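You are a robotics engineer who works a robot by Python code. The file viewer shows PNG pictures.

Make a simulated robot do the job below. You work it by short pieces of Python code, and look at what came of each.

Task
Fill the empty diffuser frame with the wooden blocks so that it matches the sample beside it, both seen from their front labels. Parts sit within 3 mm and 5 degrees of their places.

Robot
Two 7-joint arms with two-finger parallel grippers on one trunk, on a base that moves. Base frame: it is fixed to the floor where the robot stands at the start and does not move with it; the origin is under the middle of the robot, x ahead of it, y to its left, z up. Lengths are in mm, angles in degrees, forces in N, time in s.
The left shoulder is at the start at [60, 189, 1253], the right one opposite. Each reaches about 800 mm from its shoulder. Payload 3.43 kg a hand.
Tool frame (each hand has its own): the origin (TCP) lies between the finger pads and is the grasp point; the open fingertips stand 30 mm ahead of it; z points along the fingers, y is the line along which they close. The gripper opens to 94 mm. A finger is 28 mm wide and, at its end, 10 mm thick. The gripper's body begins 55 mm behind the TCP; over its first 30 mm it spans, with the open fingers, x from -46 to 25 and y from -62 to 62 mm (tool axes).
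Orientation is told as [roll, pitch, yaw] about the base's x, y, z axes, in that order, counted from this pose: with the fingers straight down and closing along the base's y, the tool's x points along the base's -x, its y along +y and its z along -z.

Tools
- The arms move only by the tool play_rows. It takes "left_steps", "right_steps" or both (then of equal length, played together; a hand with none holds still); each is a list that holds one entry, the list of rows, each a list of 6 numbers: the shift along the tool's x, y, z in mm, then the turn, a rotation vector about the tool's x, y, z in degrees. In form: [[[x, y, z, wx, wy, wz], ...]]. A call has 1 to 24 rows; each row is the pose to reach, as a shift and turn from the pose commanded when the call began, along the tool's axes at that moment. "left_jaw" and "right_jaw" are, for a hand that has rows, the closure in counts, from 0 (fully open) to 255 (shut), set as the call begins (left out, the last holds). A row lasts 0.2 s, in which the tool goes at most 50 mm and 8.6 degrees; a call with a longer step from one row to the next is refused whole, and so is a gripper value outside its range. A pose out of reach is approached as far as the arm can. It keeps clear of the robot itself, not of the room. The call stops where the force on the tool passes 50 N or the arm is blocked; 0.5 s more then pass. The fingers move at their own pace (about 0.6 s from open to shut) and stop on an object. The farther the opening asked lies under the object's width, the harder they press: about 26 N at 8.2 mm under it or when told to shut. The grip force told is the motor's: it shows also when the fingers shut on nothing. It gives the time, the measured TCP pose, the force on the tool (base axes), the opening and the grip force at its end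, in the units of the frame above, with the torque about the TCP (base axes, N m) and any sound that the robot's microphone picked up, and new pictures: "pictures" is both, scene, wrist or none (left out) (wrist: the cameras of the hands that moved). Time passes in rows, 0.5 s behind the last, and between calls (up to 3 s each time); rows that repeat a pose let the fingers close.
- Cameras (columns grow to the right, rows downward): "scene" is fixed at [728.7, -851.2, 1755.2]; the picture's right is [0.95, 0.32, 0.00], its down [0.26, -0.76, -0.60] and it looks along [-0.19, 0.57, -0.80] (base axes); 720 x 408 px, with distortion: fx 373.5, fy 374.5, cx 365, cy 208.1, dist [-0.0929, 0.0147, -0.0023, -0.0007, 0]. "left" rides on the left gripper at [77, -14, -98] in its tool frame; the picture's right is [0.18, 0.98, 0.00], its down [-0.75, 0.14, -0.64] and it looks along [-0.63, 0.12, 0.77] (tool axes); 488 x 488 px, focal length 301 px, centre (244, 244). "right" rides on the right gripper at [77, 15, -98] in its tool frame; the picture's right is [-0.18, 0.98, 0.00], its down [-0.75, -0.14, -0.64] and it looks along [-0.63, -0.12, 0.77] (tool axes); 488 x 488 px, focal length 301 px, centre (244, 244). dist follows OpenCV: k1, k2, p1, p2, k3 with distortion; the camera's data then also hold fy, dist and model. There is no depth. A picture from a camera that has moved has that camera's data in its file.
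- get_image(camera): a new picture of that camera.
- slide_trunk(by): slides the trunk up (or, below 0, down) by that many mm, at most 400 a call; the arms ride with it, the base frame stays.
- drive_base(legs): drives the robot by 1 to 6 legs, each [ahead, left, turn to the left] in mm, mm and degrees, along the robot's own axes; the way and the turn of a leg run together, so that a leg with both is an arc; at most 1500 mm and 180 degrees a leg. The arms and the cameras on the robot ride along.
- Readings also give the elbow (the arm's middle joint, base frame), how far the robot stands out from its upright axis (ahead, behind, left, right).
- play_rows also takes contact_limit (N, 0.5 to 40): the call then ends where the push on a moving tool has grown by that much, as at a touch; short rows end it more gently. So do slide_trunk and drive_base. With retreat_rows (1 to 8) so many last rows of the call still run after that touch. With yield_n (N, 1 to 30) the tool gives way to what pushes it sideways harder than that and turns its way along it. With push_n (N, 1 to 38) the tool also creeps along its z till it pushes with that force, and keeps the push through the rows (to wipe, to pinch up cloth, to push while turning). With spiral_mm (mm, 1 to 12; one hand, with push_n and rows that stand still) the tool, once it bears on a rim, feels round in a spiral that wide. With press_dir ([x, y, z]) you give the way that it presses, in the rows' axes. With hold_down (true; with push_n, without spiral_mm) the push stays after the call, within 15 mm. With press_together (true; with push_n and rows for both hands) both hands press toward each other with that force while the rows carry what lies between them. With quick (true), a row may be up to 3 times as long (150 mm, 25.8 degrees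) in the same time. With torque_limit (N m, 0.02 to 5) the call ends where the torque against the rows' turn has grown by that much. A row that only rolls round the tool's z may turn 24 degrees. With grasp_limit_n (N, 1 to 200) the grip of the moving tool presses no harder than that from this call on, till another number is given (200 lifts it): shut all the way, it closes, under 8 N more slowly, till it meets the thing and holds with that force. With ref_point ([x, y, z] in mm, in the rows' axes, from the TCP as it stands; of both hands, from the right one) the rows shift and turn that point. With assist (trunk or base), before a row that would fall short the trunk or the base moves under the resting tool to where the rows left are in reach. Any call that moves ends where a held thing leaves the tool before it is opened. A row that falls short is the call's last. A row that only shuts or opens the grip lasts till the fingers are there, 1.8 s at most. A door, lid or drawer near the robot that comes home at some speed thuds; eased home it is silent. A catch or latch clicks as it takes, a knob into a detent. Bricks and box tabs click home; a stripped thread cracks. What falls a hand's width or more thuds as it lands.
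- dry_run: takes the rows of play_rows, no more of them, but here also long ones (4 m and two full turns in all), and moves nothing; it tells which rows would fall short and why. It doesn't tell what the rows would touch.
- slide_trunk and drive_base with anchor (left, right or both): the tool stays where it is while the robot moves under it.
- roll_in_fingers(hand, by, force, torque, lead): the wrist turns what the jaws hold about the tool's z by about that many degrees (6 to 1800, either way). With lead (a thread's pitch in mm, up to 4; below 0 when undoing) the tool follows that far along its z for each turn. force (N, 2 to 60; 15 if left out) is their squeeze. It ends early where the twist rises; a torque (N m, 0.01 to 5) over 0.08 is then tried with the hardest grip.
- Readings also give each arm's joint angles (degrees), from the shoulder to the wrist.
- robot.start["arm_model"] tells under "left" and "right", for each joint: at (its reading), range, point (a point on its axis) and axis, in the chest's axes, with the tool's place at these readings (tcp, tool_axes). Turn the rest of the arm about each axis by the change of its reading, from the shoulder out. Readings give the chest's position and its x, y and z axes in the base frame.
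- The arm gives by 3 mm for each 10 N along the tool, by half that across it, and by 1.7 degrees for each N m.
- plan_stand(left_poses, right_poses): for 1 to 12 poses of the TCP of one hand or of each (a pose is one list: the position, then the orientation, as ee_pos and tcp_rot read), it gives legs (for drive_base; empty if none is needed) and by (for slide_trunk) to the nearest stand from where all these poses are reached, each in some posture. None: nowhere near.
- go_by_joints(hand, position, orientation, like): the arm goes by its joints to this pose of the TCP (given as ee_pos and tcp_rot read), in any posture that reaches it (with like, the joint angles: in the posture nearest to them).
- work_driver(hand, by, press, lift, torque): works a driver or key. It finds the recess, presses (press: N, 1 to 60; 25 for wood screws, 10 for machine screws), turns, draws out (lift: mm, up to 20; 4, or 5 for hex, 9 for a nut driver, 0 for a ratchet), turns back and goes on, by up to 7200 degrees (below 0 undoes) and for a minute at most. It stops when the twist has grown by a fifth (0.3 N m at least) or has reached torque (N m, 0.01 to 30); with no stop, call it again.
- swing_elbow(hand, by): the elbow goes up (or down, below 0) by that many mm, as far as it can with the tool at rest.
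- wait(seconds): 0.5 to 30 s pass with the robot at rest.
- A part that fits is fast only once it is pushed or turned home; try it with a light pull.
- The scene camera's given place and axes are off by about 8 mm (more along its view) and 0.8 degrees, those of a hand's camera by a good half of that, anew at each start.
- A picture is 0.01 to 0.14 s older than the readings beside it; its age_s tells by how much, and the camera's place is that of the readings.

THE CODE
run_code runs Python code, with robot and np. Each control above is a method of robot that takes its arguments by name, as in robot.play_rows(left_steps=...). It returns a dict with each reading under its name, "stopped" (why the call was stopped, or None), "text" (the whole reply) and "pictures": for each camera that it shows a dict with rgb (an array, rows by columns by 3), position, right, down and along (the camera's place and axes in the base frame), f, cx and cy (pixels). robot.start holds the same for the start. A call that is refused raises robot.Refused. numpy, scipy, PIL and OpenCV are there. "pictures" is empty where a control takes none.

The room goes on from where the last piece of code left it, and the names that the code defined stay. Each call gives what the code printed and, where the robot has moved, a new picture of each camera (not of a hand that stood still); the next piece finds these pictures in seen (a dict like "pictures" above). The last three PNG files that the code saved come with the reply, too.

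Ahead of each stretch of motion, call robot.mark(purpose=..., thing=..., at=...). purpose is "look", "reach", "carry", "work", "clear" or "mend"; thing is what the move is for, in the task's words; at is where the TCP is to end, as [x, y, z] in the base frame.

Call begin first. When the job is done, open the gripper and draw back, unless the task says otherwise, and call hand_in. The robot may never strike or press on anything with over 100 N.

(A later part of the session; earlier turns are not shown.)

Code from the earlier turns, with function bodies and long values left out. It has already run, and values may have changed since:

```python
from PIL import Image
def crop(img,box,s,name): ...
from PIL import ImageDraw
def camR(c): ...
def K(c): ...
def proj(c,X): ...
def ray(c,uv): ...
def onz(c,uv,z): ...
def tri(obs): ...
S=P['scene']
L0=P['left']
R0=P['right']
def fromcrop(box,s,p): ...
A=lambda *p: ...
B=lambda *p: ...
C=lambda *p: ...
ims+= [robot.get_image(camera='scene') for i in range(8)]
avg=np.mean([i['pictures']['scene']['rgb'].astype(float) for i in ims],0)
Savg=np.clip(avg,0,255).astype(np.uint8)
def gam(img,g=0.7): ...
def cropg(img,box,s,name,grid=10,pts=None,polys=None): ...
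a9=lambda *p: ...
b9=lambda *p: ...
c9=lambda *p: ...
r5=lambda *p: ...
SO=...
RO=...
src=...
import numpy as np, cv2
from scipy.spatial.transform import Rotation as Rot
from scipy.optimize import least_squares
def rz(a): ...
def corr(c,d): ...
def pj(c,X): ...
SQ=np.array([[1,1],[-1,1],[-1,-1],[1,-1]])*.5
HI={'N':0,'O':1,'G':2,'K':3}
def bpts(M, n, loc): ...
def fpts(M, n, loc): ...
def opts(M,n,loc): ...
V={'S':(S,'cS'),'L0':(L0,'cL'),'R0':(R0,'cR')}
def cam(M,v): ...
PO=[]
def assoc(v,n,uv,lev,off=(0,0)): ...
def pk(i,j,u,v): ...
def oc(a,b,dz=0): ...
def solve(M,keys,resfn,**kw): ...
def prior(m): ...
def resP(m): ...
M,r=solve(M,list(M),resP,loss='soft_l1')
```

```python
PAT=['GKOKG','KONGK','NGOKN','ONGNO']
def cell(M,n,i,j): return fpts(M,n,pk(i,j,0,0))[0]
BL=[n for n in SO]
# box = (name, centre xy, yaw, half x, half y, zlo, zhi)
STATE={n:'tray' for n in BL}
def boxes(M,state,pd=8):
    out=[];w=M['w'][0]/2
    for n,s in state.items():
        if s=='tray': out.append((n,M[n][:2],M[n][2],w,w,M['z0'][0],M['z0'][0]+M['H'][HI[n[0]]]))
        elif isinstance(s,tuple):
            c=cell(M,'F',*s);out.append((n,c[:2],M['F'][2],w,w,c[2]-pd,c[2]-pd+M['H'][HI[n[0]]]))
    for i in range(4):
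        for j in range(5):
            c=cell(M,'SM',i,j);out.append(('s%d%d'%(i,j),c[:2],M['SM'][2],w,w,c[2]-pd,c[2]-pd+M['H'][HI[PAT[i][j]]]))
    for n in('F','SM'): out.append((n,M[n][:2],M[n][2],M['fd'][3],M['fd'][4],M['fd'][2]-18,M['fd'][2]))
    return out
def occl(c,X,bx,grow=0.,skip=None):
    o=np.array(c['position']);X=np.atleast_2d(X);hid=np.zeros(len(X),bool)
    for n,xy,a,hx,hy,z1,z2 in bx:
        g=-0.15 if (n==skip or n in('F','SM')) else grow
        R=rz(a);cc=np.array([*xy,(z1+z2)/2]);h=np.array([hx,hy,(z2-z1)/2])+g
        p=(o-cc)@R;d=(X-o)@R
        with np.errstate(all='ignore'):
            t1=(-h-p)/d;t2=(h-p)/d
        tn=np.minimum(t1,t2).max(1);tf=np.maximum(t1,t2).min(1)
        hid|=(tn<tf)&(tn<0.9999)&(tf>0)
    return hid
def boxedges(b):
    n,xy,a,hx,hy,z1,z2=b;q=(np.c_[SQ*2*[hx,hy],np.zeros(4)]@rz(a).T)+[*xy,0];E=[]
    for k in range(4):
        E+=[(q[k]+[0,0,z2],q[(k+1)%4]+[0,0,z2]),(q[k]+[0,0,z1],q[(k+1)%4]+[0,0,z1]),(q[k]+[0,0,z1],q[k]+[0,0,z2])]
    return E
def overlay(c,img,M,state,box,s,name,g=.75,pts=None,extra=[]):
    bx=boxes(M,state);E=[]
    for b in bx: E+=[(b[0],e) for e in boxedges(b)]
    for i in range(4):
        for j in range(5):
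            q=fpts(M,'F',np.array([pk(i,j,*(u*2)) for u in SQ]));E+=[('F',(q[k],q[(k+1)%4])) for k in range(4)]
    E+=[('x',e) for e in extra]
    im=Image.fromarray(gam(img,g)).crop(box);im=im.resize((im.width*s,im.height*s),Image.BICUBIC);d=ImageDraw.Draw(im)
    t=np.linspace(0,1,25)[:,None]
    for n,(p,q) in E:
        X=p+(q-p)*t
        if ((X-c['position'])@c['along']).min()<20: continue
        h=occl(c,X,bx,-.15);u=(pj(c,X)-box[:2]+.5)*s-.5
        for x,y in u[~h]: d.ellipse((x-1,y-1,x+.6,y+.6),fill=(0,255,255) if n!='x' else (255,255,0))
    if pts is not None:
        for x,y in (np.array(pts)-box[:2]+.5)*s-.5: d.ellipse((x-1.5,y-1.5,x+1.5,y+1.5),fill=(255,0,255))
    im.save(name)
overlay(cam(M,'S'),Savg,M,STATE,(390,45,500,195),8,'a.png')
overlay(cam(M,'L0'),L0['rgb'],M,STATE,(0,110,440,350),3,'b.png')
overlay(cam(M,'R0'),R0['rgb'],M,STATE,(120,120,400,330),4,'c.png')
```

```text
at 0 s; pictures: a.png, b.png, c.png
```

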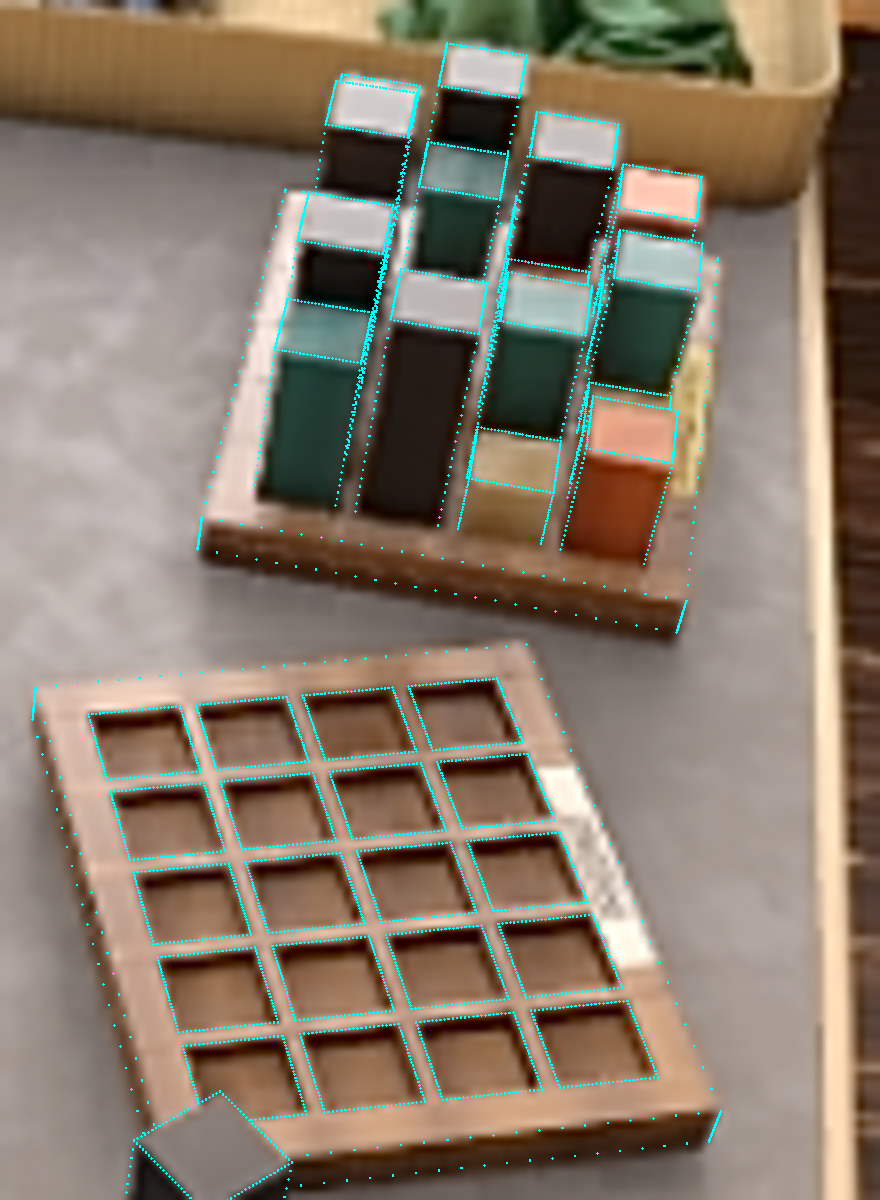

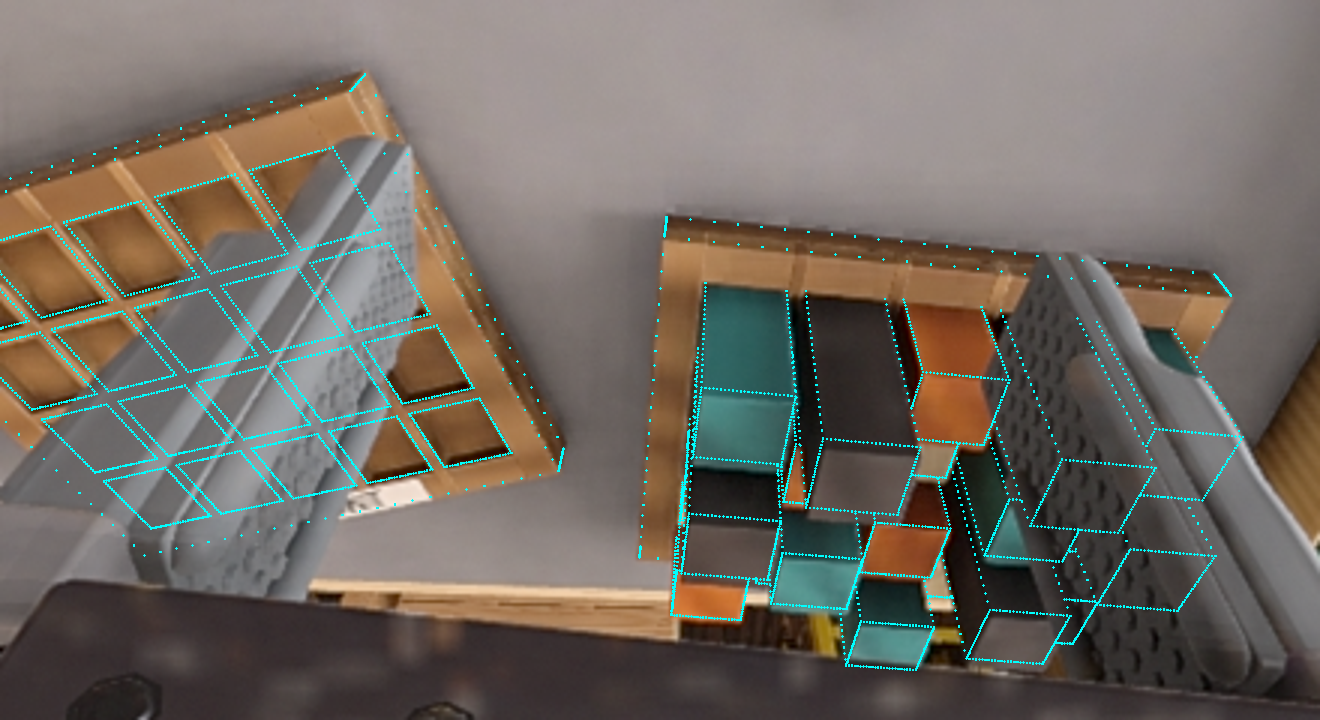

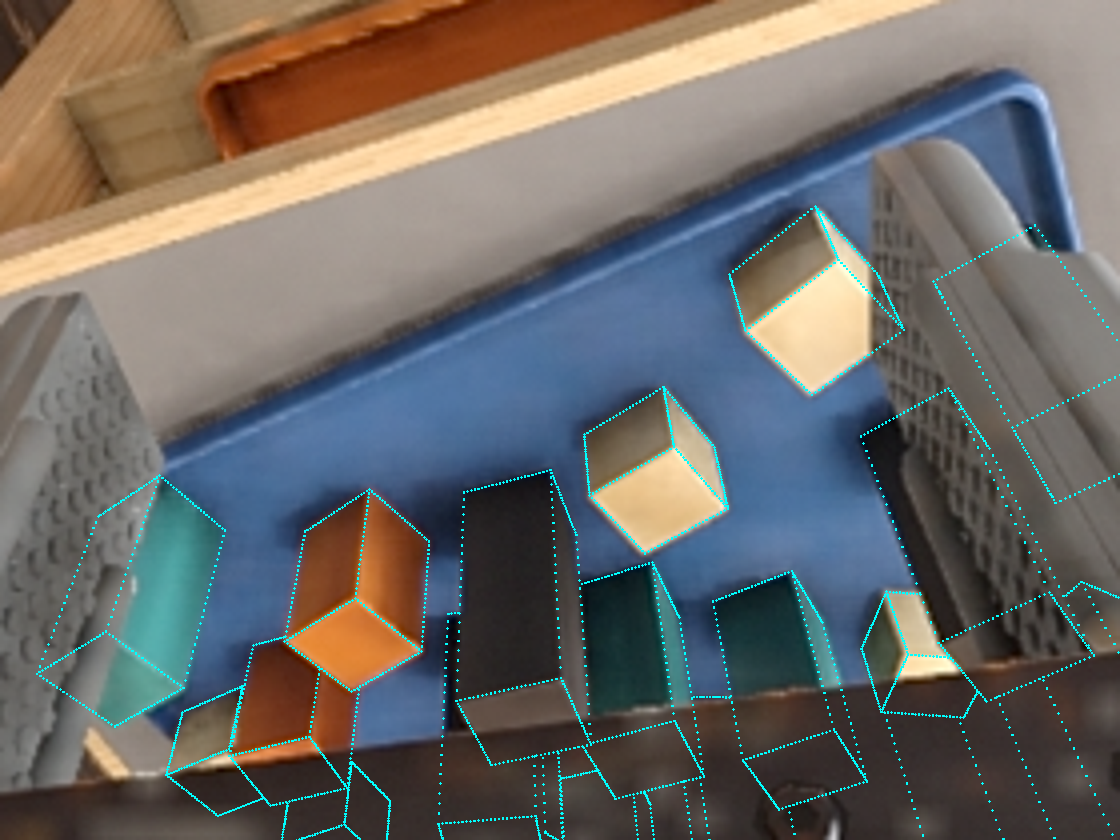

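```python
cS=cam(M,'S')
print('table',onz(cS,[(256,361),(310,195),(362,55),(498,407),(495,200)],868))
print('tray',onz(cS,[(320,202),(434,202),(448,358),(303,355)],882))
print('base front?',onz(cS,[(300,190),(292,255),(225,245)],200))
for i in range(4): print([tuple(np.round(cell(M,'F',i,j)[:2]).astype(int).tolist()) for j in range(5)])
def test(poses):
    r=robot.plan_stand(right_poses=poses);print(r['text'])
test([[794,-524,950,0,0,43],[740,-591,920,0,0,18],[798,-55,930,0,0,26],[718,110,930,0,0,26],[477,-349,920,0,0,35],[725,-290,1080,0,0,45]])
test([[794,-524,1050,0,0,-47],[740,-591,1050,0,0,18],[798,-55,1080,0,0,26],[718,110,1080,0,0,26],[477,-349,920,0,0,35],[725,-290,1080,0,0,45]])
test([[798,-55,930,0,0,26],[718,110,930,0,0,26],[718,110,1080,0,0,26]])
```

```text
table [[ 441.74 -739.63  868.  ]
 [ 374.74 -259.5   868.  ]
 [ 289.24  496.04  868.  ]
 [ 980.52 -669.1   868.  ]
 [ 904.49 -105.67  868.  ]]
tray [[ 417.98 -283.76  882.  ]
 [ 731.26 -181.21  882.  ]
 [ 853.2  -601.62  882.  ]
 [ 541.1  -695.03  882.  ]]
base front? [[  34.54  214.67  200.  ]
 [ 156.2  -156.16  200.  ]
 [-174.66 -209.69  200.  ]]
[(674, -115), (654, -74), (634, -33), (614, 9), (594, 50)]
[(715, -95), (695, -54), (675, -13), (655, 29), (635, 70)]
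[(757, -75), (737, -34), (717, 7), (697, 49), (677, 90)]
[(798, -55), (778, -14), (758, 27), (738, 69), (718, 110)]
legs: None
by: None
legs: None
by: None
legs: [[75.0, 0.0, 0.0], [0.0, 0.0, 90.0]]
by: 0.0
at 0 s; pictures: scene
```

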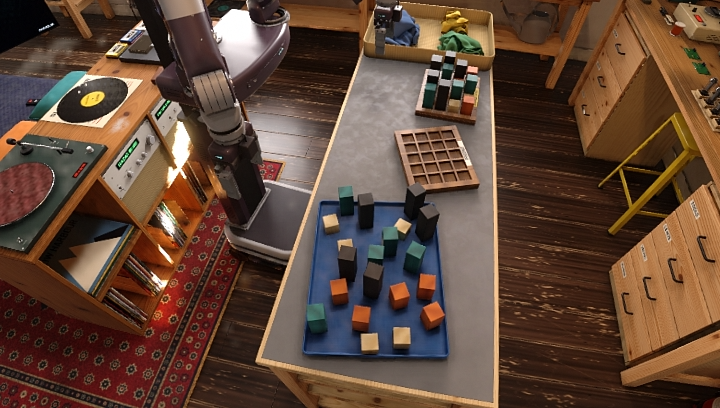

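```python
cropg(gam(Savg,.6),(130,0,370,290),4,'a.png')
cropg(gam(R0['rgb'],.8),(0,0,488,260),3,'b.png')
cropg(gam(Savg,.5),(200,290,520,408),4,'c.png')
AM=robot.start['arm_model']['right']
def fk(q,am=AM):
    R=np.eye(3);t=np.zeros(3);pts=[]
    for i in range(7):
        p=np.array(am['point'][i]);a=np.array(am['axis'][i]);pts.append(R@p+t)
        Ri=Rot.from_rotvec(a/np.linalg.norm(a)*np.radians(q[i]-am['at'][i])).as_matrix()
        t=R@(p-Ri@p)+t;R=R@Ri
    return R@np.array(am['tcp'])+t,R@np.array(am['tool_axes']).T,np.array(pts)
print(fk([0,0,0,0,0,0,0]));print(fk([0,90,0,2,0,0,0]))
```

```text
(array([  40.15, -204.36,  791.22]), array([[ 1.  ,  0.  , -0.01],
       [-0.  ,  1.  , -0.01],
       [ 0.01,  0.01,  1.  ]]), array([[  48.9 , -197.5 , -101.8 ],
       [  48.01, -198.25,   -1.8 ],
       [  46.46, -199.45,  156.97],
       [  79.54, -200.68,  316.04],
       [  44.03, -201.32,  402.31],
       [  42.2 , -202.77,  586.19],
       [  41.54, -203.31,  656.2 ]]))
(array([ 842.14, -198.13,  -10.55]), array([[-0.03, -0.  ,  1.  ],
       [ 0.01,  1.  ,  0.  ],
       [-1.  ,  0.01, -0.03]]), array([[  48.9 , -197.5 , -101.8 ],
       [  48.01, -198.25,   -1.8 ],
       [ 206.79, -198.23,   -0.25],
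       [ 365.86, -197.97,  -33.33],
       [ 453.32, -198.19,   -0.85],
       [ 637.15, -198.18,   -5.44],
       [ 707.15, -198.16,   -7.22]]))
at 0 s; pictures: a.png, b.png, c.png
```

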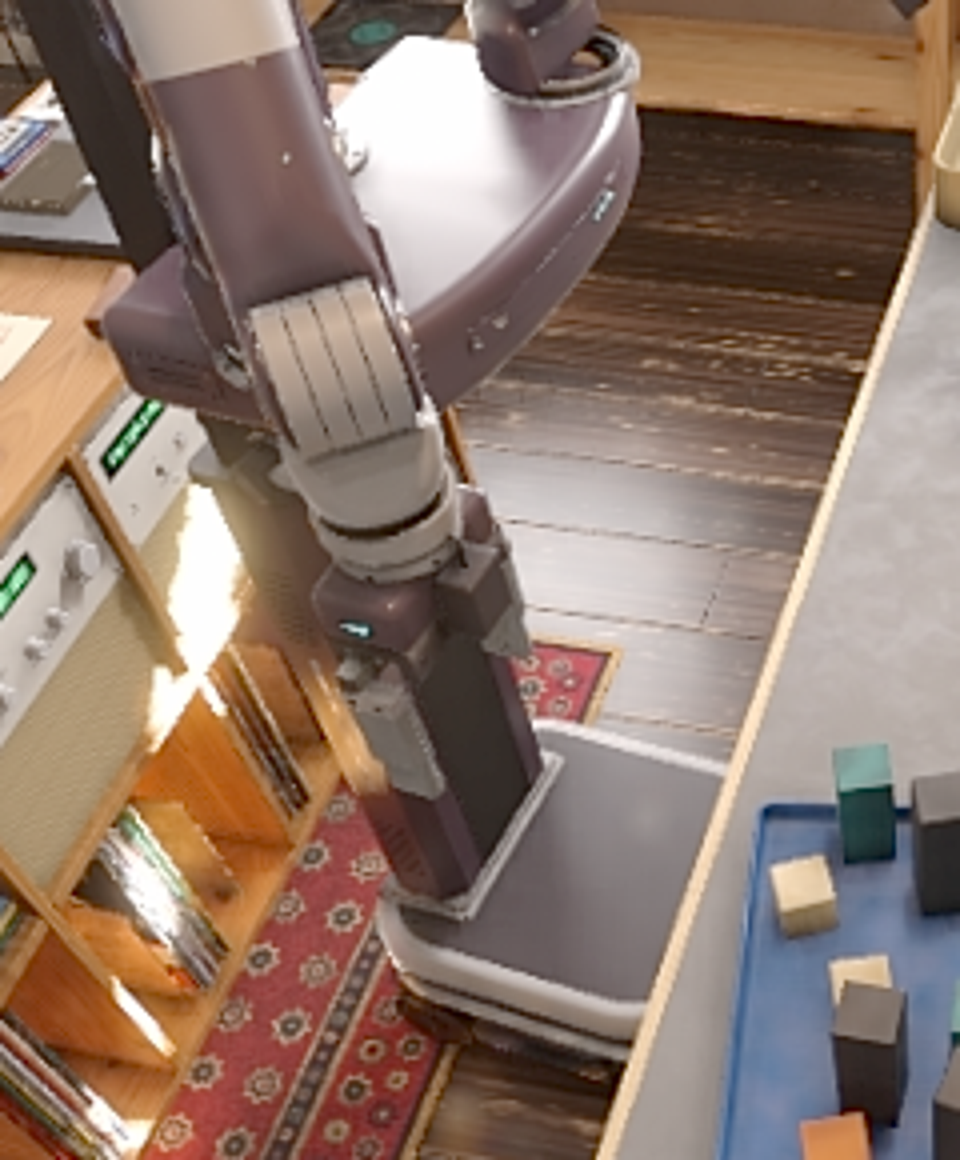

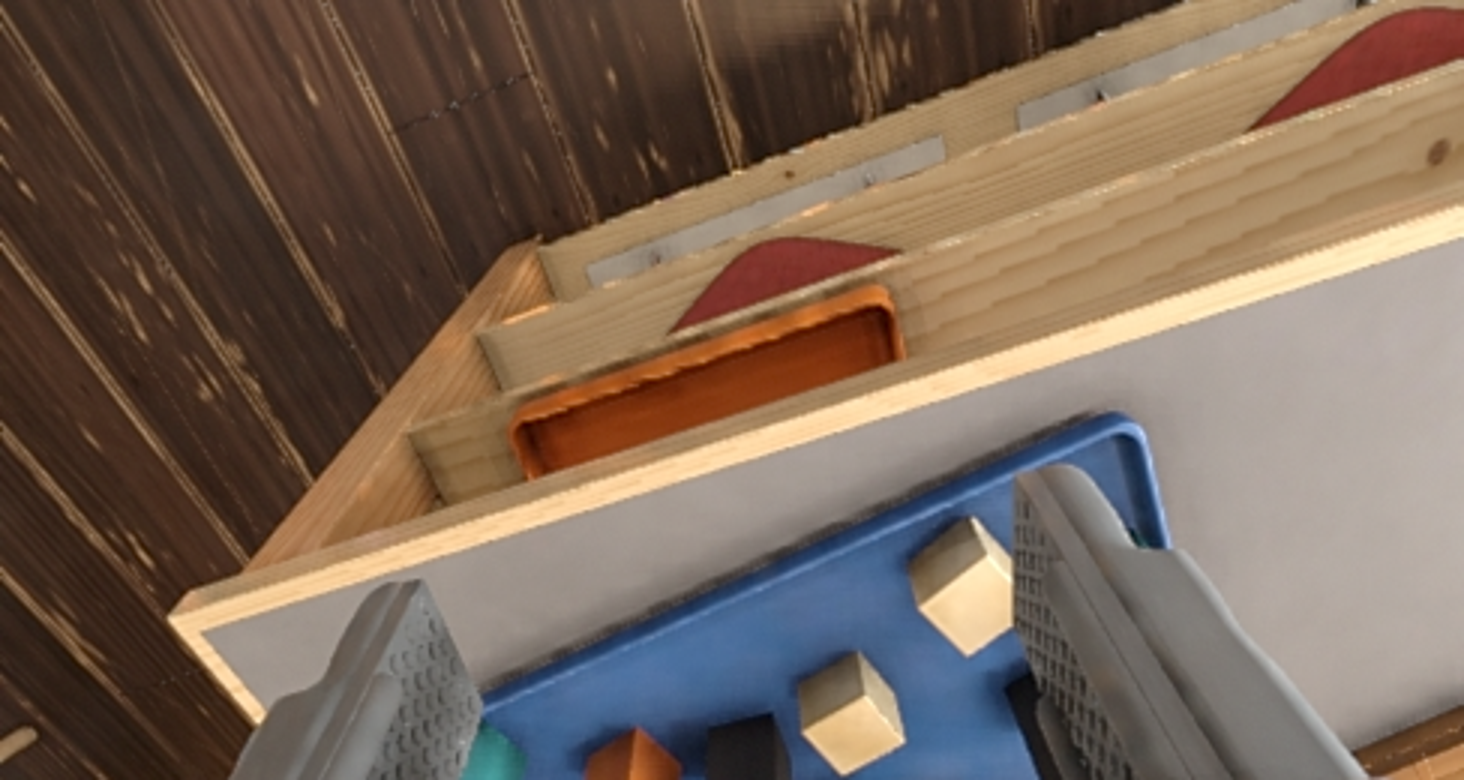

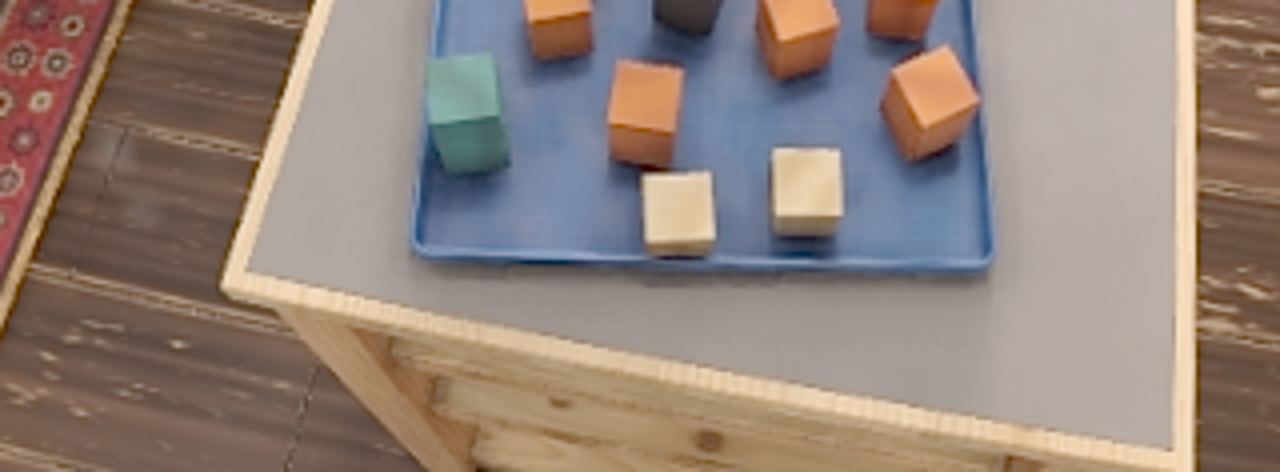

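```python
a4=lambda *p: fromcrop((130,0),4,p)
for z in (150,200,250):
    print(z,onz(cS,[a4(*p) for p in [(545,718),(640,742),(722,768),(378,910),(395,960),(430,985),(530,1015),(610,1040),(635,1040)]],z)[:,:2].round(0).tolist())
cR=cam(M,'R0')
print('leg',onz(cR,[(180,79),(400,2)],0),onz(cR,[(182,82),(395,2)],100), onz(cR,[(56,207),(487,74)],868))
print('cabinet floor',onz(cS,[a4(335,780),a4(120,1090),(145,335)],0))
for z in (650,750):print('cabinet top',z,onz(cS,[a4(130,280),a4(0,480),(20,260),(0,155),(150,20)],z).round(0).tolist())
print('chest',onz(cS,[a4(630,120),a4(560,230),a4(430,340),a4(105,320),a4(410,40)],1150).round(0).tolist())
```

```text
150 [[-203.0, 262.0], [-57.0, 263.0], [69.0, 256.0], [-263.0, -96.0], [-204.0, -156.0], [-144.0, -173.0], [-5.0, -172.0], [102.0, -172.0], [131.0, -162.0]]
200 [[-174.0, 226.0], [-32.0, 228.0], [90.0, 221.0], [-232.0, -120.0], [-174.0, -178.0], [-116.0, -195.0], [18.0, -193.0], [122.0, -193.0], [150.0, -184.0]]
250 [[-144.0, 191.0], [-7.0, 193.0], [111.0, 186.0], [-200.0, -144.0], [-145.0, -200.0], [-88.0, -217.0], [41.0, -215.0], [142.0, -215.0], [169.0, -206.0]]
leg [[ 449.9  -698.68    0.  ]
 [ 368.2    71.2     0.  ]] [[ 443.67 -672.13  100.  ]
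 [ 355.68   17.64  100.  ]] [[ 438.19 -739.12  868.  ]
 [ 366.68 -162.91  868.  ]]
cabinet floor [[-540.04  159.23    0.  ]
 [-542.96 -384.51    0.  ]
 [-413.34 -693.1    -0.  ]]
cabinet top 650 [[-774.0, 410.0, 650.0], [-676.0, 35.0, 650.0], [-584.0, -698.0, 650.0], [-1122.0, -334.0, 650.0], [-1196.0, 840.0, 650.0]]
cabinet top 750 [[-636.0, 294.0, 750.0], [-546.0, -47.0, 750.0], [-463.0, -713.0, 750.0], [-952.0, -382.0, 750.0], [-1019.0, 684.0, 750.0]]
chest [[168.0, 124.0, 1150.0], [186.0, -31.0, 1150.0], [163.0, -173.0, 1150.0], [-70.0, -217.0, 1150.0], [-71.0, 194.0, 1150.0]]
at 0 s; pictures: none, as the robot has not moved
```

```python
def Rtool(yaw,lean=0):
    return rz(yaw)@Rot.from_euler('y',-lean,degrees=True).as_matrix()@np.diag([-1.,1,-1])
def R_from_rpy(r): return Rot.from_euler('xyz',r,degrees=True).as_matrix()@np.diag([-1.,1,-1])
def rpy(R): return Rot.from_matrix(R@np.diag([-1.,1,-1])).as_euler('xyz',degrees=True)
print(Rtool(0,10)[:,2],rpy(Rtool(30,10)))
def ps(poses):
    r=robot.plan_stand(right_poses=[[float(v) for v in p] for p in poses]);return r['text'].replace('\n',' | ')
for x in (620,660,700,740,780,820,860): print(x,ps([[x,-189,930,0,0,0]]))
for lean in (5,10,15,20):
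    print(lean,ps([[794,-524,945,0,-lean,-47],[740,-591,920,0,-lean,-72],[798,-55,950,0,-lean,26],[718,110,950,0,-lean,26],[547,-615,970,0,-lean,-64],[718,110,1050,0,-lean,26],[477,-349,920,0,0,35]]))
# finger shape from the left picture
cL=cam(M,'L0');RL=R_from_rpy(robot.start['left_tcp_rot']);pL=np.array(robot.start['left_ee_pos'])
def ontool(c,p,R,uv,ax,val):
    o=(c['position']-p)@R;v=ray(c,uv)@R;t=(val-o[ax])/v[:,ax];return o+v*t[:,None]
print(ontool(cL,pL,RL,[C(411,175),C(417,345),C(165,600)],1,-46.8))
print(ontool(cL,pL,RL,[C(1045,285),C(983,410),C(1255,715)],1,46.8))
print(ontool(cL,pL,RL,[C(365,167),C(335,180),C(275,260),C(220,265),C(5,520)],0,14))
print(ontool(cL,pL,RL,[C(1085,283),C(1110,305),C(1165,395),C(1200,405),C(1380,690)],0,14))
```

```text
[ 0.17  0.   -0.98] [  0. -10.  30.]
620 legs: [[75.0, 0.0, 0.0], [0.0, 0.0, 15.0]] | by: 0.0
660 legs: [[75.0, 0.0, 0.0], [0.0, 0.0, 15.0]] | by: -100.0
700 legs: [[75.0, 0.0, 0.0], [0.0, 0.0, 15.0]] | by: -100.0
740 legs: [[75.0, -225.0, 0.0], [0.0, 0.0, 90.0]] | by: -100.0
780 legs: [[150.0, -450.0, 0.0], [0.0, 0.0, 90.0]] | by: -100.0
820 legs: [[1200.0, 225.0, 0.0], [0.0, 0.0, -30.0]] | by: 0.0
860 legs: [[1200.0, 300.0, 0.0], [0.0, 0.0, -15.0]] | by: 0.0
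5 legs: None | by: None
10 legs: None | by: None
15 legs: None | by: None
20 legs: None | by: None
[[ 20.95 -46.8   14.79]
 [ -5.92 -46.8   14.2 ]
 [ 17.16 -46.8  -53.54]]
[[ 15.51  46.8   25.16]
 [-10.75  46.8   26.41]
 [ 13.95  46.8  -50.23]]
[[ 14.   -57.37  28.72]
 [ 14.   -59.81  23.2 ]
 [ 14.   -59.37   0.26]
 [ 14.   -64.54  -2.68]
 [ 14.   -63.82 -45.08]]
[[ 14.    56.13  31.27]
 [ 14.    58.39  25.15]
 [ 14.    58.41   1.57]
 [ 14.    63.19   0.45]
 [ 14.    62.56 -45.58]]
at 0 s; pictures: scene
```

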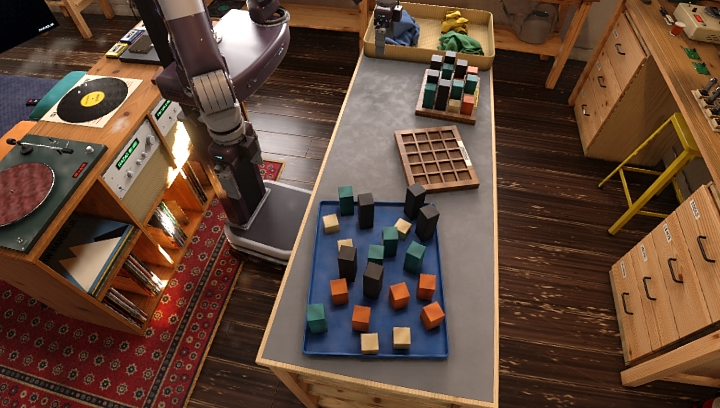

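```python
p0=np.array(robot.start['right_ee_pos']);Rr0=R_from_rpy(robot.start['right_tcp_rot'])
def rel(p0,R0,p,R): return [*map(float,(np.array(p)-p0)@R0),*map(float,Rot.from_matrix(R0.T@R).as_rotvec(degrees=True))]
for z in (930,1040):
  for lean in (0,10):
    xs=np.arange(520,700,10)
    rows=[rel(p0,Rr0,[x,-189,z],Rtool(0,lean)) for x in xs]
    r=robot.dry_run(right_steps=[rows]);print(z,lean,r['text'])
```

```text
930 0 right hand would fall short: row 12, 13, 14, 15, 16, 17, 18 (row 12: joint 6 at its end (1 is at the shoulder); short by 5.0 mm and 0.0 degrees; no clear posture reaches the last pose from here; it does with the base 100.0 mm ahead and 0.0 to the left; it does with the tool turned by [0.0, -30.0, 0.0] degrees about the base axes; with assist the robot looks for a place from which the rows are in reach)
930 10 right hand would fall short: row 18 (row 18: joint 6 at its end (1 is at the shoulder); short by 12.0 mm and 0.0 degrees; no clear posture reaches the last pose from here; it does with the base 100.0 mm ahead and 0.0 to the left; it does with the tool turned by [0.0, -30.0, 0.0] degrees about the base axes; with assist the robot looks for a place from which the rows are in reach)
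1040 0 right hand would fall short: row 10, 11, 12, 13, 14, 15, 16, 17, 18 (row 10: joint 6 at its end (1 is at the shoulder); short by 7.0 mm and 0.0 degrees; no clear posture reaches the last pose from here; it does with the base 100.0 mm ahead and 0.0 to the left; it does with the tool turned by [0.0, -30.0, 0.0] degrees about the base axes; with assist the robot looks for a place from which the rows are in reach)
1040 10 right hand would fall short: row 17, 18 (row 17: joint 6 at its end (1 is at the shoulder); short by 9.0 mm and 0.0 degrees; no clear posture reaches the last pose from here; it does with the base 100.0 mm ahead and 0.0 to the left; it does with the tool turned by [0.0, -15.0, 0.0] degrees about the base axes; with assist the robot looks for a place from which the rows are in reach)
at 0 s; pictures: scene
```

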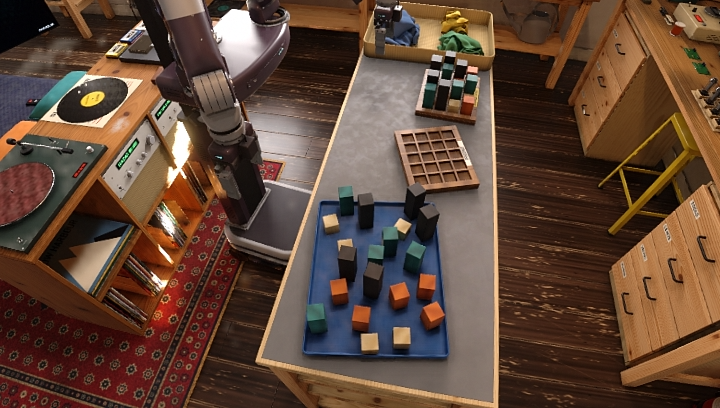

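```python
LEAN=10.;GAP=58.
def grid(xs,ys,zs): return np.array([[x,y,z] for x in xs for y in ys for z in zs],float)
def gpts(g):
    out=[]
    for s in(1,-1):
        out.append(grid(np.linspace(-14,14,5),s*np.array([18.5,g/2,g/2+6,g/2+12]),[30,15,0]))
        out.append(grid(np.linspace(-15,15,5),s*np.array([18.5,g/2,g/2+8,g/2+17]),[0,-15,-30,-45,-55]))
    out.append(grid(np.linspace(-46,25,8),np.linspace(-62,62,13),[-55,-85]))
    out.append(grid(np.linspace(-60,105,12),np.linspace(-65,65,9),[-86]))
    out.append(grid(np.linspace(55,100,4),np.linspace(-8,38,4),[-76]))
    return np.vstack(out)
GP=gpts(GAP)
def sdf(X,b):
    n,xy,a,hx,hy,z1,z2=b
    q=np.abs((X[:,:2]-xy)@rz(a)[:2,:2])-[hx,hy];q=np.c_[q,X[:,2]-z2]
    return (np.linalg.norm(np.maximum(q,0),axis=1)+np.minimum(q.max(1),0)).min()
TR=np.array([[418,-284],[731,-181],[853,-602],[541,-695.]])
def rims():
    o=[]
    for k in range(4):
        p,q=TR[k],TR[(k+1)%4];d=q-p;o.append(('rim',(p+q)/2,np.degrees(np.arctan2(d[1],d[0])),np.linalg.norm(d)/2,4,0,M['z0'][0]+16))
    return o
def tcp_for(topc,yaw,depth,lean=LEAN):
    R=Rtool(yaw,lean);tip=np.array(topc,float)-[0,0,depth]
    return tip-R[:,2]*30+R[:,0]*0+ (rz(yaw)[:,0]*np.tan(np.radians(lean))*depth/2),R
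def reach_margin(sh,p,R):
    W=p-205*R[:,2];d=W-sh;r=np.hypot(d[0],d[1]);e=np.array([d[0]/r,d[1]/r,0]);best=-999
    ph=np.radians(np.arange(0,140,1.));f=np.cos(ph)[:,None]*e-np.sin(ph)[:,None]*np.array([0,0,1.])
    ok=np.degrees(np.arccos(np.clip(f@R[:,2],-1,1)))<=54
    l=ph-np.radians(7.3);E=np.hypot(r-272.7*np.cos(l),d[2]+272.7*np.sin(l))
    return (321-E)[ok].max(),np.degrees(np.arctan2(d[1],d[0]))
nv=np.array([.992,.123]);tv=np.array([-.123,.992])
HEAD=63;SH=np.r_[nv*252+tv*-310,1253]
print('shoulder',SH,'base',SH[:2]-rz(HEAD)[:2,:2]@[58,-189])
CELLS=[(i,j) for i in range(4) for j in range(5)]
def hgt(c): return M['H'][HI[c]]
def tables(depth=19):
    tb={b[0]:b for b in boxes(M,{n:'tray' for n in BL})};PK={};PLC={}
    for n in BL:
        PK[n]=[]
        for k in range(-2,3):
            y=M[n][2]+90*k
            if not -100<y<100: continue
            p,R=tcp_for([*M[n][:2],M['z0'][0]+hgt(n[0])],y,depth);X=GP@R.T+p
            rm,dr=reach_margin(SH,p,R);rm2,_=reach_margin(SH,np.r_[p[:2],1110],R)
            if min(rm,rm2)<8 or HEAD-dr>125 or abs(y-dr)>100: continue
            cl={m:sdf(X,tb[m]) for m in BL if m!=n};cl={m:v for m,v in cl.items() if v<15}
            PK[n].append((y,cl,min(sdf(X,b) for b in rims()),min(rm,rm2),dr))
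    fb={c:('c',cell(M,'F',*c)[:2],M['F'][2],M['w'][0]/2,M['w'][0]/2,0,M['fd'][2]-8+hgt(PAT[c[0]][c[1]])) for c in CELLS}
    for c in CELLS:
        PLC[c]=[]
        for y in (M['F'][2],M['F'][2]-90):
            p,R=tcp_for([*fb[c][1],fb[c][6]],y,depth);X=GP@R.T+p
            rm,dr=reach_margin(SH,p,R);rm2,_=reach_margin(SH,np.r_[p[:2],1110],R)
            if min(rm,rm2)<8: continue
            cl={m:sdf(X,fb[m]) for m in CELLS if m!=c};cl={m:v for m,v in cl.items() if v<15}
            PLC[c].append((y,cl,min(rm,rm2)))
    return PK,PLC
PK,PLC=tables()
for n in BL: print(n,[(round(y),{k:round(v) for k,v in cl.items()},round(r),round(rm),round(dr)) for y,cl,r,rm,dr in PK[n]])
for c in CELLS: print(c,PAT[c[0]][c[1]],[(round(y),{k:round(v) for k,v in cl.items()},round(rm)) for y,cl,rm in PLC[c][:1]])
```

```text
shoulder [ 288.11 -276.52 1253.  ] base [  93.38 -242.4 ]
G1 [(-64, {}, 49, 133, 10), (26, {'K1': 13}, 49, 146, -6)]
K1 [(-62, {}, 83, 144, 2), (28, {}, 76, 161, -11)]
K2 [(-37, {}, 72, 121, 11), (53, {'K3': 12}, 72, 116, 2)]
K3 [(-42, {}, 72, 94, 2), (48, {'K2': 14}, 75, 86, -6)]
N1 [(-55, {'G1': 4, 'K1': 14}, -1, 141, -14), (35, {}, 9, 133, -31)]
N2 [(-16, {'K1': -2, 'K2': -7, 'K3': 0, 'G2': -3}, 53, 148, -3), (74, {'K1': 12, 'K3': -2, 'G2': 12}, 50, 89, -10)]
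G2 [(-70, {'G4': 15}, 102, 120, -9), (20, {'G3': 2}, 118, 140, -18)]
N3 [(-63, {'K1': 7, 'K4': 7}, 35, 161, -23), (27, {'K4': -7}, 57, 147, -35)]
K4 [(-82, {'G3': 6, 'K5': 11}, 88, 140, -29), (8, {}, 101, 146, -39)]
G3 [(-77, {'K4': 1}, 126, 119, -19), (13, {'G2': -1, 'K5': -5}, 144, 138, -28)]
G4 [(-11, {}, 64, 108, -16), (79, {'G2': 10}, 59, 23, -20)]
K5 [(-93, {'K4': 10}, 131, 89, -26), (-3, {'G3': 3}, 142, 122, -34)]
O1 [(-62, {'K4': 11, 'K5': 11}, 37, 147, -40), (28, {'K4': 0}, 56, 95, -48)]
O2 [(-54, {'K5': -1, 'O3': 5}, 70, 79, -26), (36, {'K5': 2}, 84, 43, -32)]
O3 [(-80, {'O2': 9}, 25, 19, -17), (10, {'G4': 2, 'O4': 9}, 36, 51, -23)]
O4 [(-47, {}, 25, 11, -25)]
O5 [(-80, {}, 65, 79, -37), (10, {'N4': 8}, 46, 66, -45)]
G5 [(-64, {}, 49, 121, -51), (26, {}, 49, 59, -58)]
N4 [(-70, {'K5': -1, 'N5': 12}, 7, 42, -40)]
N5 [(-72, {'K5': 4, 'N4': 13}, 23, 10, -32)]
(0, 0) G [(26, {(0, 1): -14, (1, 0): 12, (1, 1): 14}, 127)]
(0, 1) K [(26, {(0, 0): 2, (1, 0): 12}, 127)]
(0, 2) O [(26, {(0, 1): -17, (0, 3): -17, (1, 1): 12, (1, 3): 12}, 123)]
(0, 3) K [(26, {(0, 4): 2, (1, 3): 14, (1, 4): 12}, 116)]
(0, 4) G [(26, {(0, 3): -14, (1, 3): 12, (1, 4): 12}, 105)]
(1, 0) K [(26, {(0, 1): 12, (2, 1): 14}, 95)]
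(1, 1) O [(26, {(0, 0): 6, (0, 1): 4, (0, 2): 12, (1, 0): -17, (1, 2): 4, (2, 1): 12, (2, 2): 12}, 95)]
(1, 2) N [(26, {(0, 1): -10, (0, 2): 6, (0, 3): -10, (1, 0): 11, (1, 1): -15, (1, 3): -17, (1, 4): 11, (2, 1): 12, (2, 2): 12, (2, 3): 0}, 91)]
(1, 3) G [(26, {(0, 3): 6, (0, 4): 12, (1, 4): -14, (2, 2): 14, (2, 3): 12}, 84)]
(1, 4) K [(26, {(0, 3): 12, (1, 3): 2, (2, 3): 12}, 73)]
(2, 0) N [(26, {(0, 1): -2, (1, 0): -10, (1, 1): 6, (2, 1): -17, (3, 0): 12, (3, 1): 12}, 59)]
(2, 1) G [(26, {(1, 0): 6, (2, 2): 2, (3, 0): 14, (3, 2): 12}, 59)]
(2, 2) O [(26, {(1, 1): 12, (1, 3): 6, (2, 1): -14, (2, 3): -17, (3, 2): 12}, 55)]
(2, 3) K [(26, {(1, 4): 12, (3, 2): 14}, 48)]
(2, 4) N [(26, {(0, 3): 7, (1, 3): 3, (1, 4): -10, (2, 3): -17, (3, 3): 12, (3, 4): 12}, 37)]
(3, 0) O [(26, {(2, 1): 6, (3, 1): 4}, 20)]
(3, 1) N [(26, {(0, 1): 4, (0, 3): 9, (1, 0): 7, (2, 0): 12, (2, 1): 3, (2, 2): 6, (2, 3): 11, (3, 0): -15, (3, 2): -17}, 20)]
(3, 2) G [(26, {(2, 1): 12, (2, 3): 6}, 17)]
(3, 3) N [(26, {(0, 1): 9, (0, 3): 4, (1, 4): -2, (2, 2): 6, (2, 3): -10, (2, 4): 12, (3, 2): -17, (3, 4): -15}, 10)]
(3, 4) O []
at 0 s; pictures: none, as the robot has not moved
```

```python
import random,math,time
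SH=np.r_[nv*252+tv*-305,1293]
PK,PLC=tables(16)
print({c:[round(o[2]) for o in PLC[c]] for c in CELLS},{n:[(round(o[0]),round(o[3])) for o in PK[n]] for n in ('O3','O4','N4','N5')})
CXY={c:cell(M,'F',*c)[:2] for c in CELLS}
DD={(n,c):float(np.linalg.norm(M[n][:2]-CXY[c])) for n in BL for c in CELLS}
def pen(v): return 0 if v>=14 else (14-v)**2*2+(0 if v>=5 else 2000*(5-v))
def evalseq(seq,verbose=False,left=None,done=None):
    left=set(left if left is not None else BL);done=set(done or []);tot=0;last=None;ly=HEAD;out=[]
    for n,c in seq:
        left.discard(n);best=None
        for y,cl,r,rm,dr in PK[n]:
            v=min([r]+[x for m,x in cl.items() if m in left])
            for y2,cl2,rm2 in PLC[c]:
                v2=min([15]+[x for m,x in cl2.items() if m in done])
                k=pen(v)+pen(v2)+1.0*(abs(y-y2)+abs(y-ly))+(300 if y2<0 else 0)
                if best is None or k<best[0]: best=(k,y,y2,v,v2)
        if best is None: return 1e9
        d1=DD[n,c];d0=DD[n,last] if last else float(np.linalg.norm(M[n][:2]-[620,-170]))
        tot+=best[0]+(d1*d1+d0*d0)/1500;ly=best[2];last=c;done.add(c);out.append((n,c,best[1],best[2]))
        if verbose: print(n,c,np.round(best[1:],0),round(d0),round(d1))
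    return out if verbose else tot
def anneal(seq,it=25000,T0=400,**kw):
    cur=evalseq(seq,**kw);best=(cur,list(seq));N=len(seq)
    for t in range(it):
        T=T0*(2/T0)**(t/it);s=list(seq);a,b=random.randrange(N),random.randrange(N);u=random.random()
        if u<.5: s.insert(b,s.pop(a))
        else:
            b=random.choice([k for k in range(N) if s[k][0][0]==s[a][0][0]])
            if u<.75: s[a],s[b]=(s[b][0],s[a][1]),(s[a][0],s[b][1])
            else: s[a],s[b]=(s[a][0],s[b][1]),(s[b][0],s[a][1])
        e=evalseq(s,**kw)
        if e<cur or random.random()<math.exp((cur-e)/T):
            seq,cur=s,e
            if e<best[0]:best=(e,list(s))
    return best
seq0=[]
for col in 'NOGK': seq0+=list(zip([n for n in BL if n[0]==col],[c for c in CELLS if PAT[c[0]][c[1]]==col]))
t=time.time();res=[anneal(list(seq0),T0=1500) for _ in range(4)];print([round(r[0]) for r in res],time.time()-t)
SEQ=evalseq(min(res)[1],True)
```

```text
{(0, 0): [157, 85], (0, 1): [157, 73], (0, 2): [154, 61], (0, 3): [146, 51], (0, 4): [134, 33], (1, 0): [121, 48], (1, 1): [121, 41], (1, 2): [118, 30], (1, 3): [110, 16], (1, 4): [98], (2, 0): [81, 9], (2, 1): [82], (2, 2): [78], (2, 3): [71], (2, 4): [59], (3, 0): [40], (3, 1): [40], (3, 2): [37], (3, 3): [30], (3, 4): [19]} {'O3': [(-80, 43), (10, 70)], 'O4': [(-47, 26)], 'N4': [(-70, 59), (20, 25)], 'N5': [(-72, 26), (18, 12)]}
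[8246, 8113, 8248, 8269] 25.782663106918335
G5 (0, 4) [26. 26. 52. 15.] 451 667
N1 (2, 0) [35. 26.  9. 15.] 416 392
O4 (1, 1) [-47.  26.  28.  15.] 451 481
K5 (1, 0) [-3. 26.  5. 15.] 441 403
N4 (1, 2) [-70. -64.  10.  12.] 532 613
G2 (0, 0) [-70.  26.  15.  12.] 357 255
O5 (0, 2) [10. 26. 48. 12.] 466 547
N5 (3, 1) [-72.  26.  24.  10.] 569 579
K3 (0, 1) [48. 26. 14.  5.] 281 228
N2 (3, 3) [74. 26. 12. 11.] 231 380
G4 (3, 2) [-11.  26.  66.  15.] 464 424
O3 (3, 0) [10. 26. 39.  7.] 484 403
O2 (2, 2) [36. 26. 85. 12.] 453 507
K4 (0, 3) [  8.  26. 103.   5.] 497 478
N3 (2, 4) [27. 26. 58. 10.] 426 519
G3 (2, 1) [ 13.  26. 147.   5.] 522 411
O1 (3, 4) [28. 26. 57.  7.] 526 660
K2 (2, 3) [53. 26. 75. 15.] 343 280
G1 (1, 3) [26. 26. 13.  7.] 384 346
K1 (1, 4) [28. 26. 78.  5.] 346 381
at 0 s; pictures: none, as the robot has not moved
```

```python
def show(r,keys=('right_ee_pos','right_tcp_rot','right_contact_force','right_opening','right_gripper_force','right_joint angles','stopped')):
    print({k.replace('right_',''):r.get(k) for k in keys})
th=np.radians(63);Vm=np.array([[np.sin(th),-(1-np.cos(th))],[1-np.cos(th),np.sin(th)]])/th
u=np.linalg.solve(Vm,np.array([35-2.4,-245.]));print(u)
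robot.mark(purpose='reach',thing='wooden blocks',at=[575,-165,1149])
r=robot.drive_base(legs=[[float(u[0]),float(u[1]),63.]]);print(r['text'])
cropg(gam(r['pictures']['scene']['rgb'],.6),(130,60,430,360),4,'a.png')
```

```text
[-105.45 -237.73]
clock: 3.3
left_ee_pos: [62.2, 258.7, 1140.4]
left_tcp_rot: [0.0, 0.1, 63.1]
left_contact_force: [-0.4, 0.1, 0.4]
left_wrist_torque: [0.04, -0.03, -0.04]
left_opening: 93.6
left_gripper_force: 0.0
left_joint angles: [3.7, 23.1, 9.2, 103.0, 0.8, 44.3, -4.3]
left_elbow: [-35.3, 55.4, 1516.4]
right_ee_pos: [565.8, -153.8, 1148.2]
right_tcp_rot: [-0.2, 0.1, 63.1]
right_contact_force: [1.2, -0.1, 0.9]
right_wrist_torque: [0.02, -0.01, 0.01]
right_opening: 94.0
right_gripper_force: 0.1
right_joint angles: [42.8, 17.3, 4.1, 117.6, -0.2, 40.3, -42.6]
right_elbow: [360.6, -230.1, 1538.7]
trunk travel left (down, up): [-825.0, 165.0]
robot x, y, heading: [30.7, -245.1, 62.9]
stands out: [510.0, 263.0, 265.0, 494.0]
chest position: [48.9, -239.5, 1253.3]
chest axes: [[0.4529, 0.8915, -0.01], [-0.8915, 0.453, 0.0082], [0.0119, 0.0052, 0.9999]]
at 3 s; pictures: scene, right, left, a.png
```

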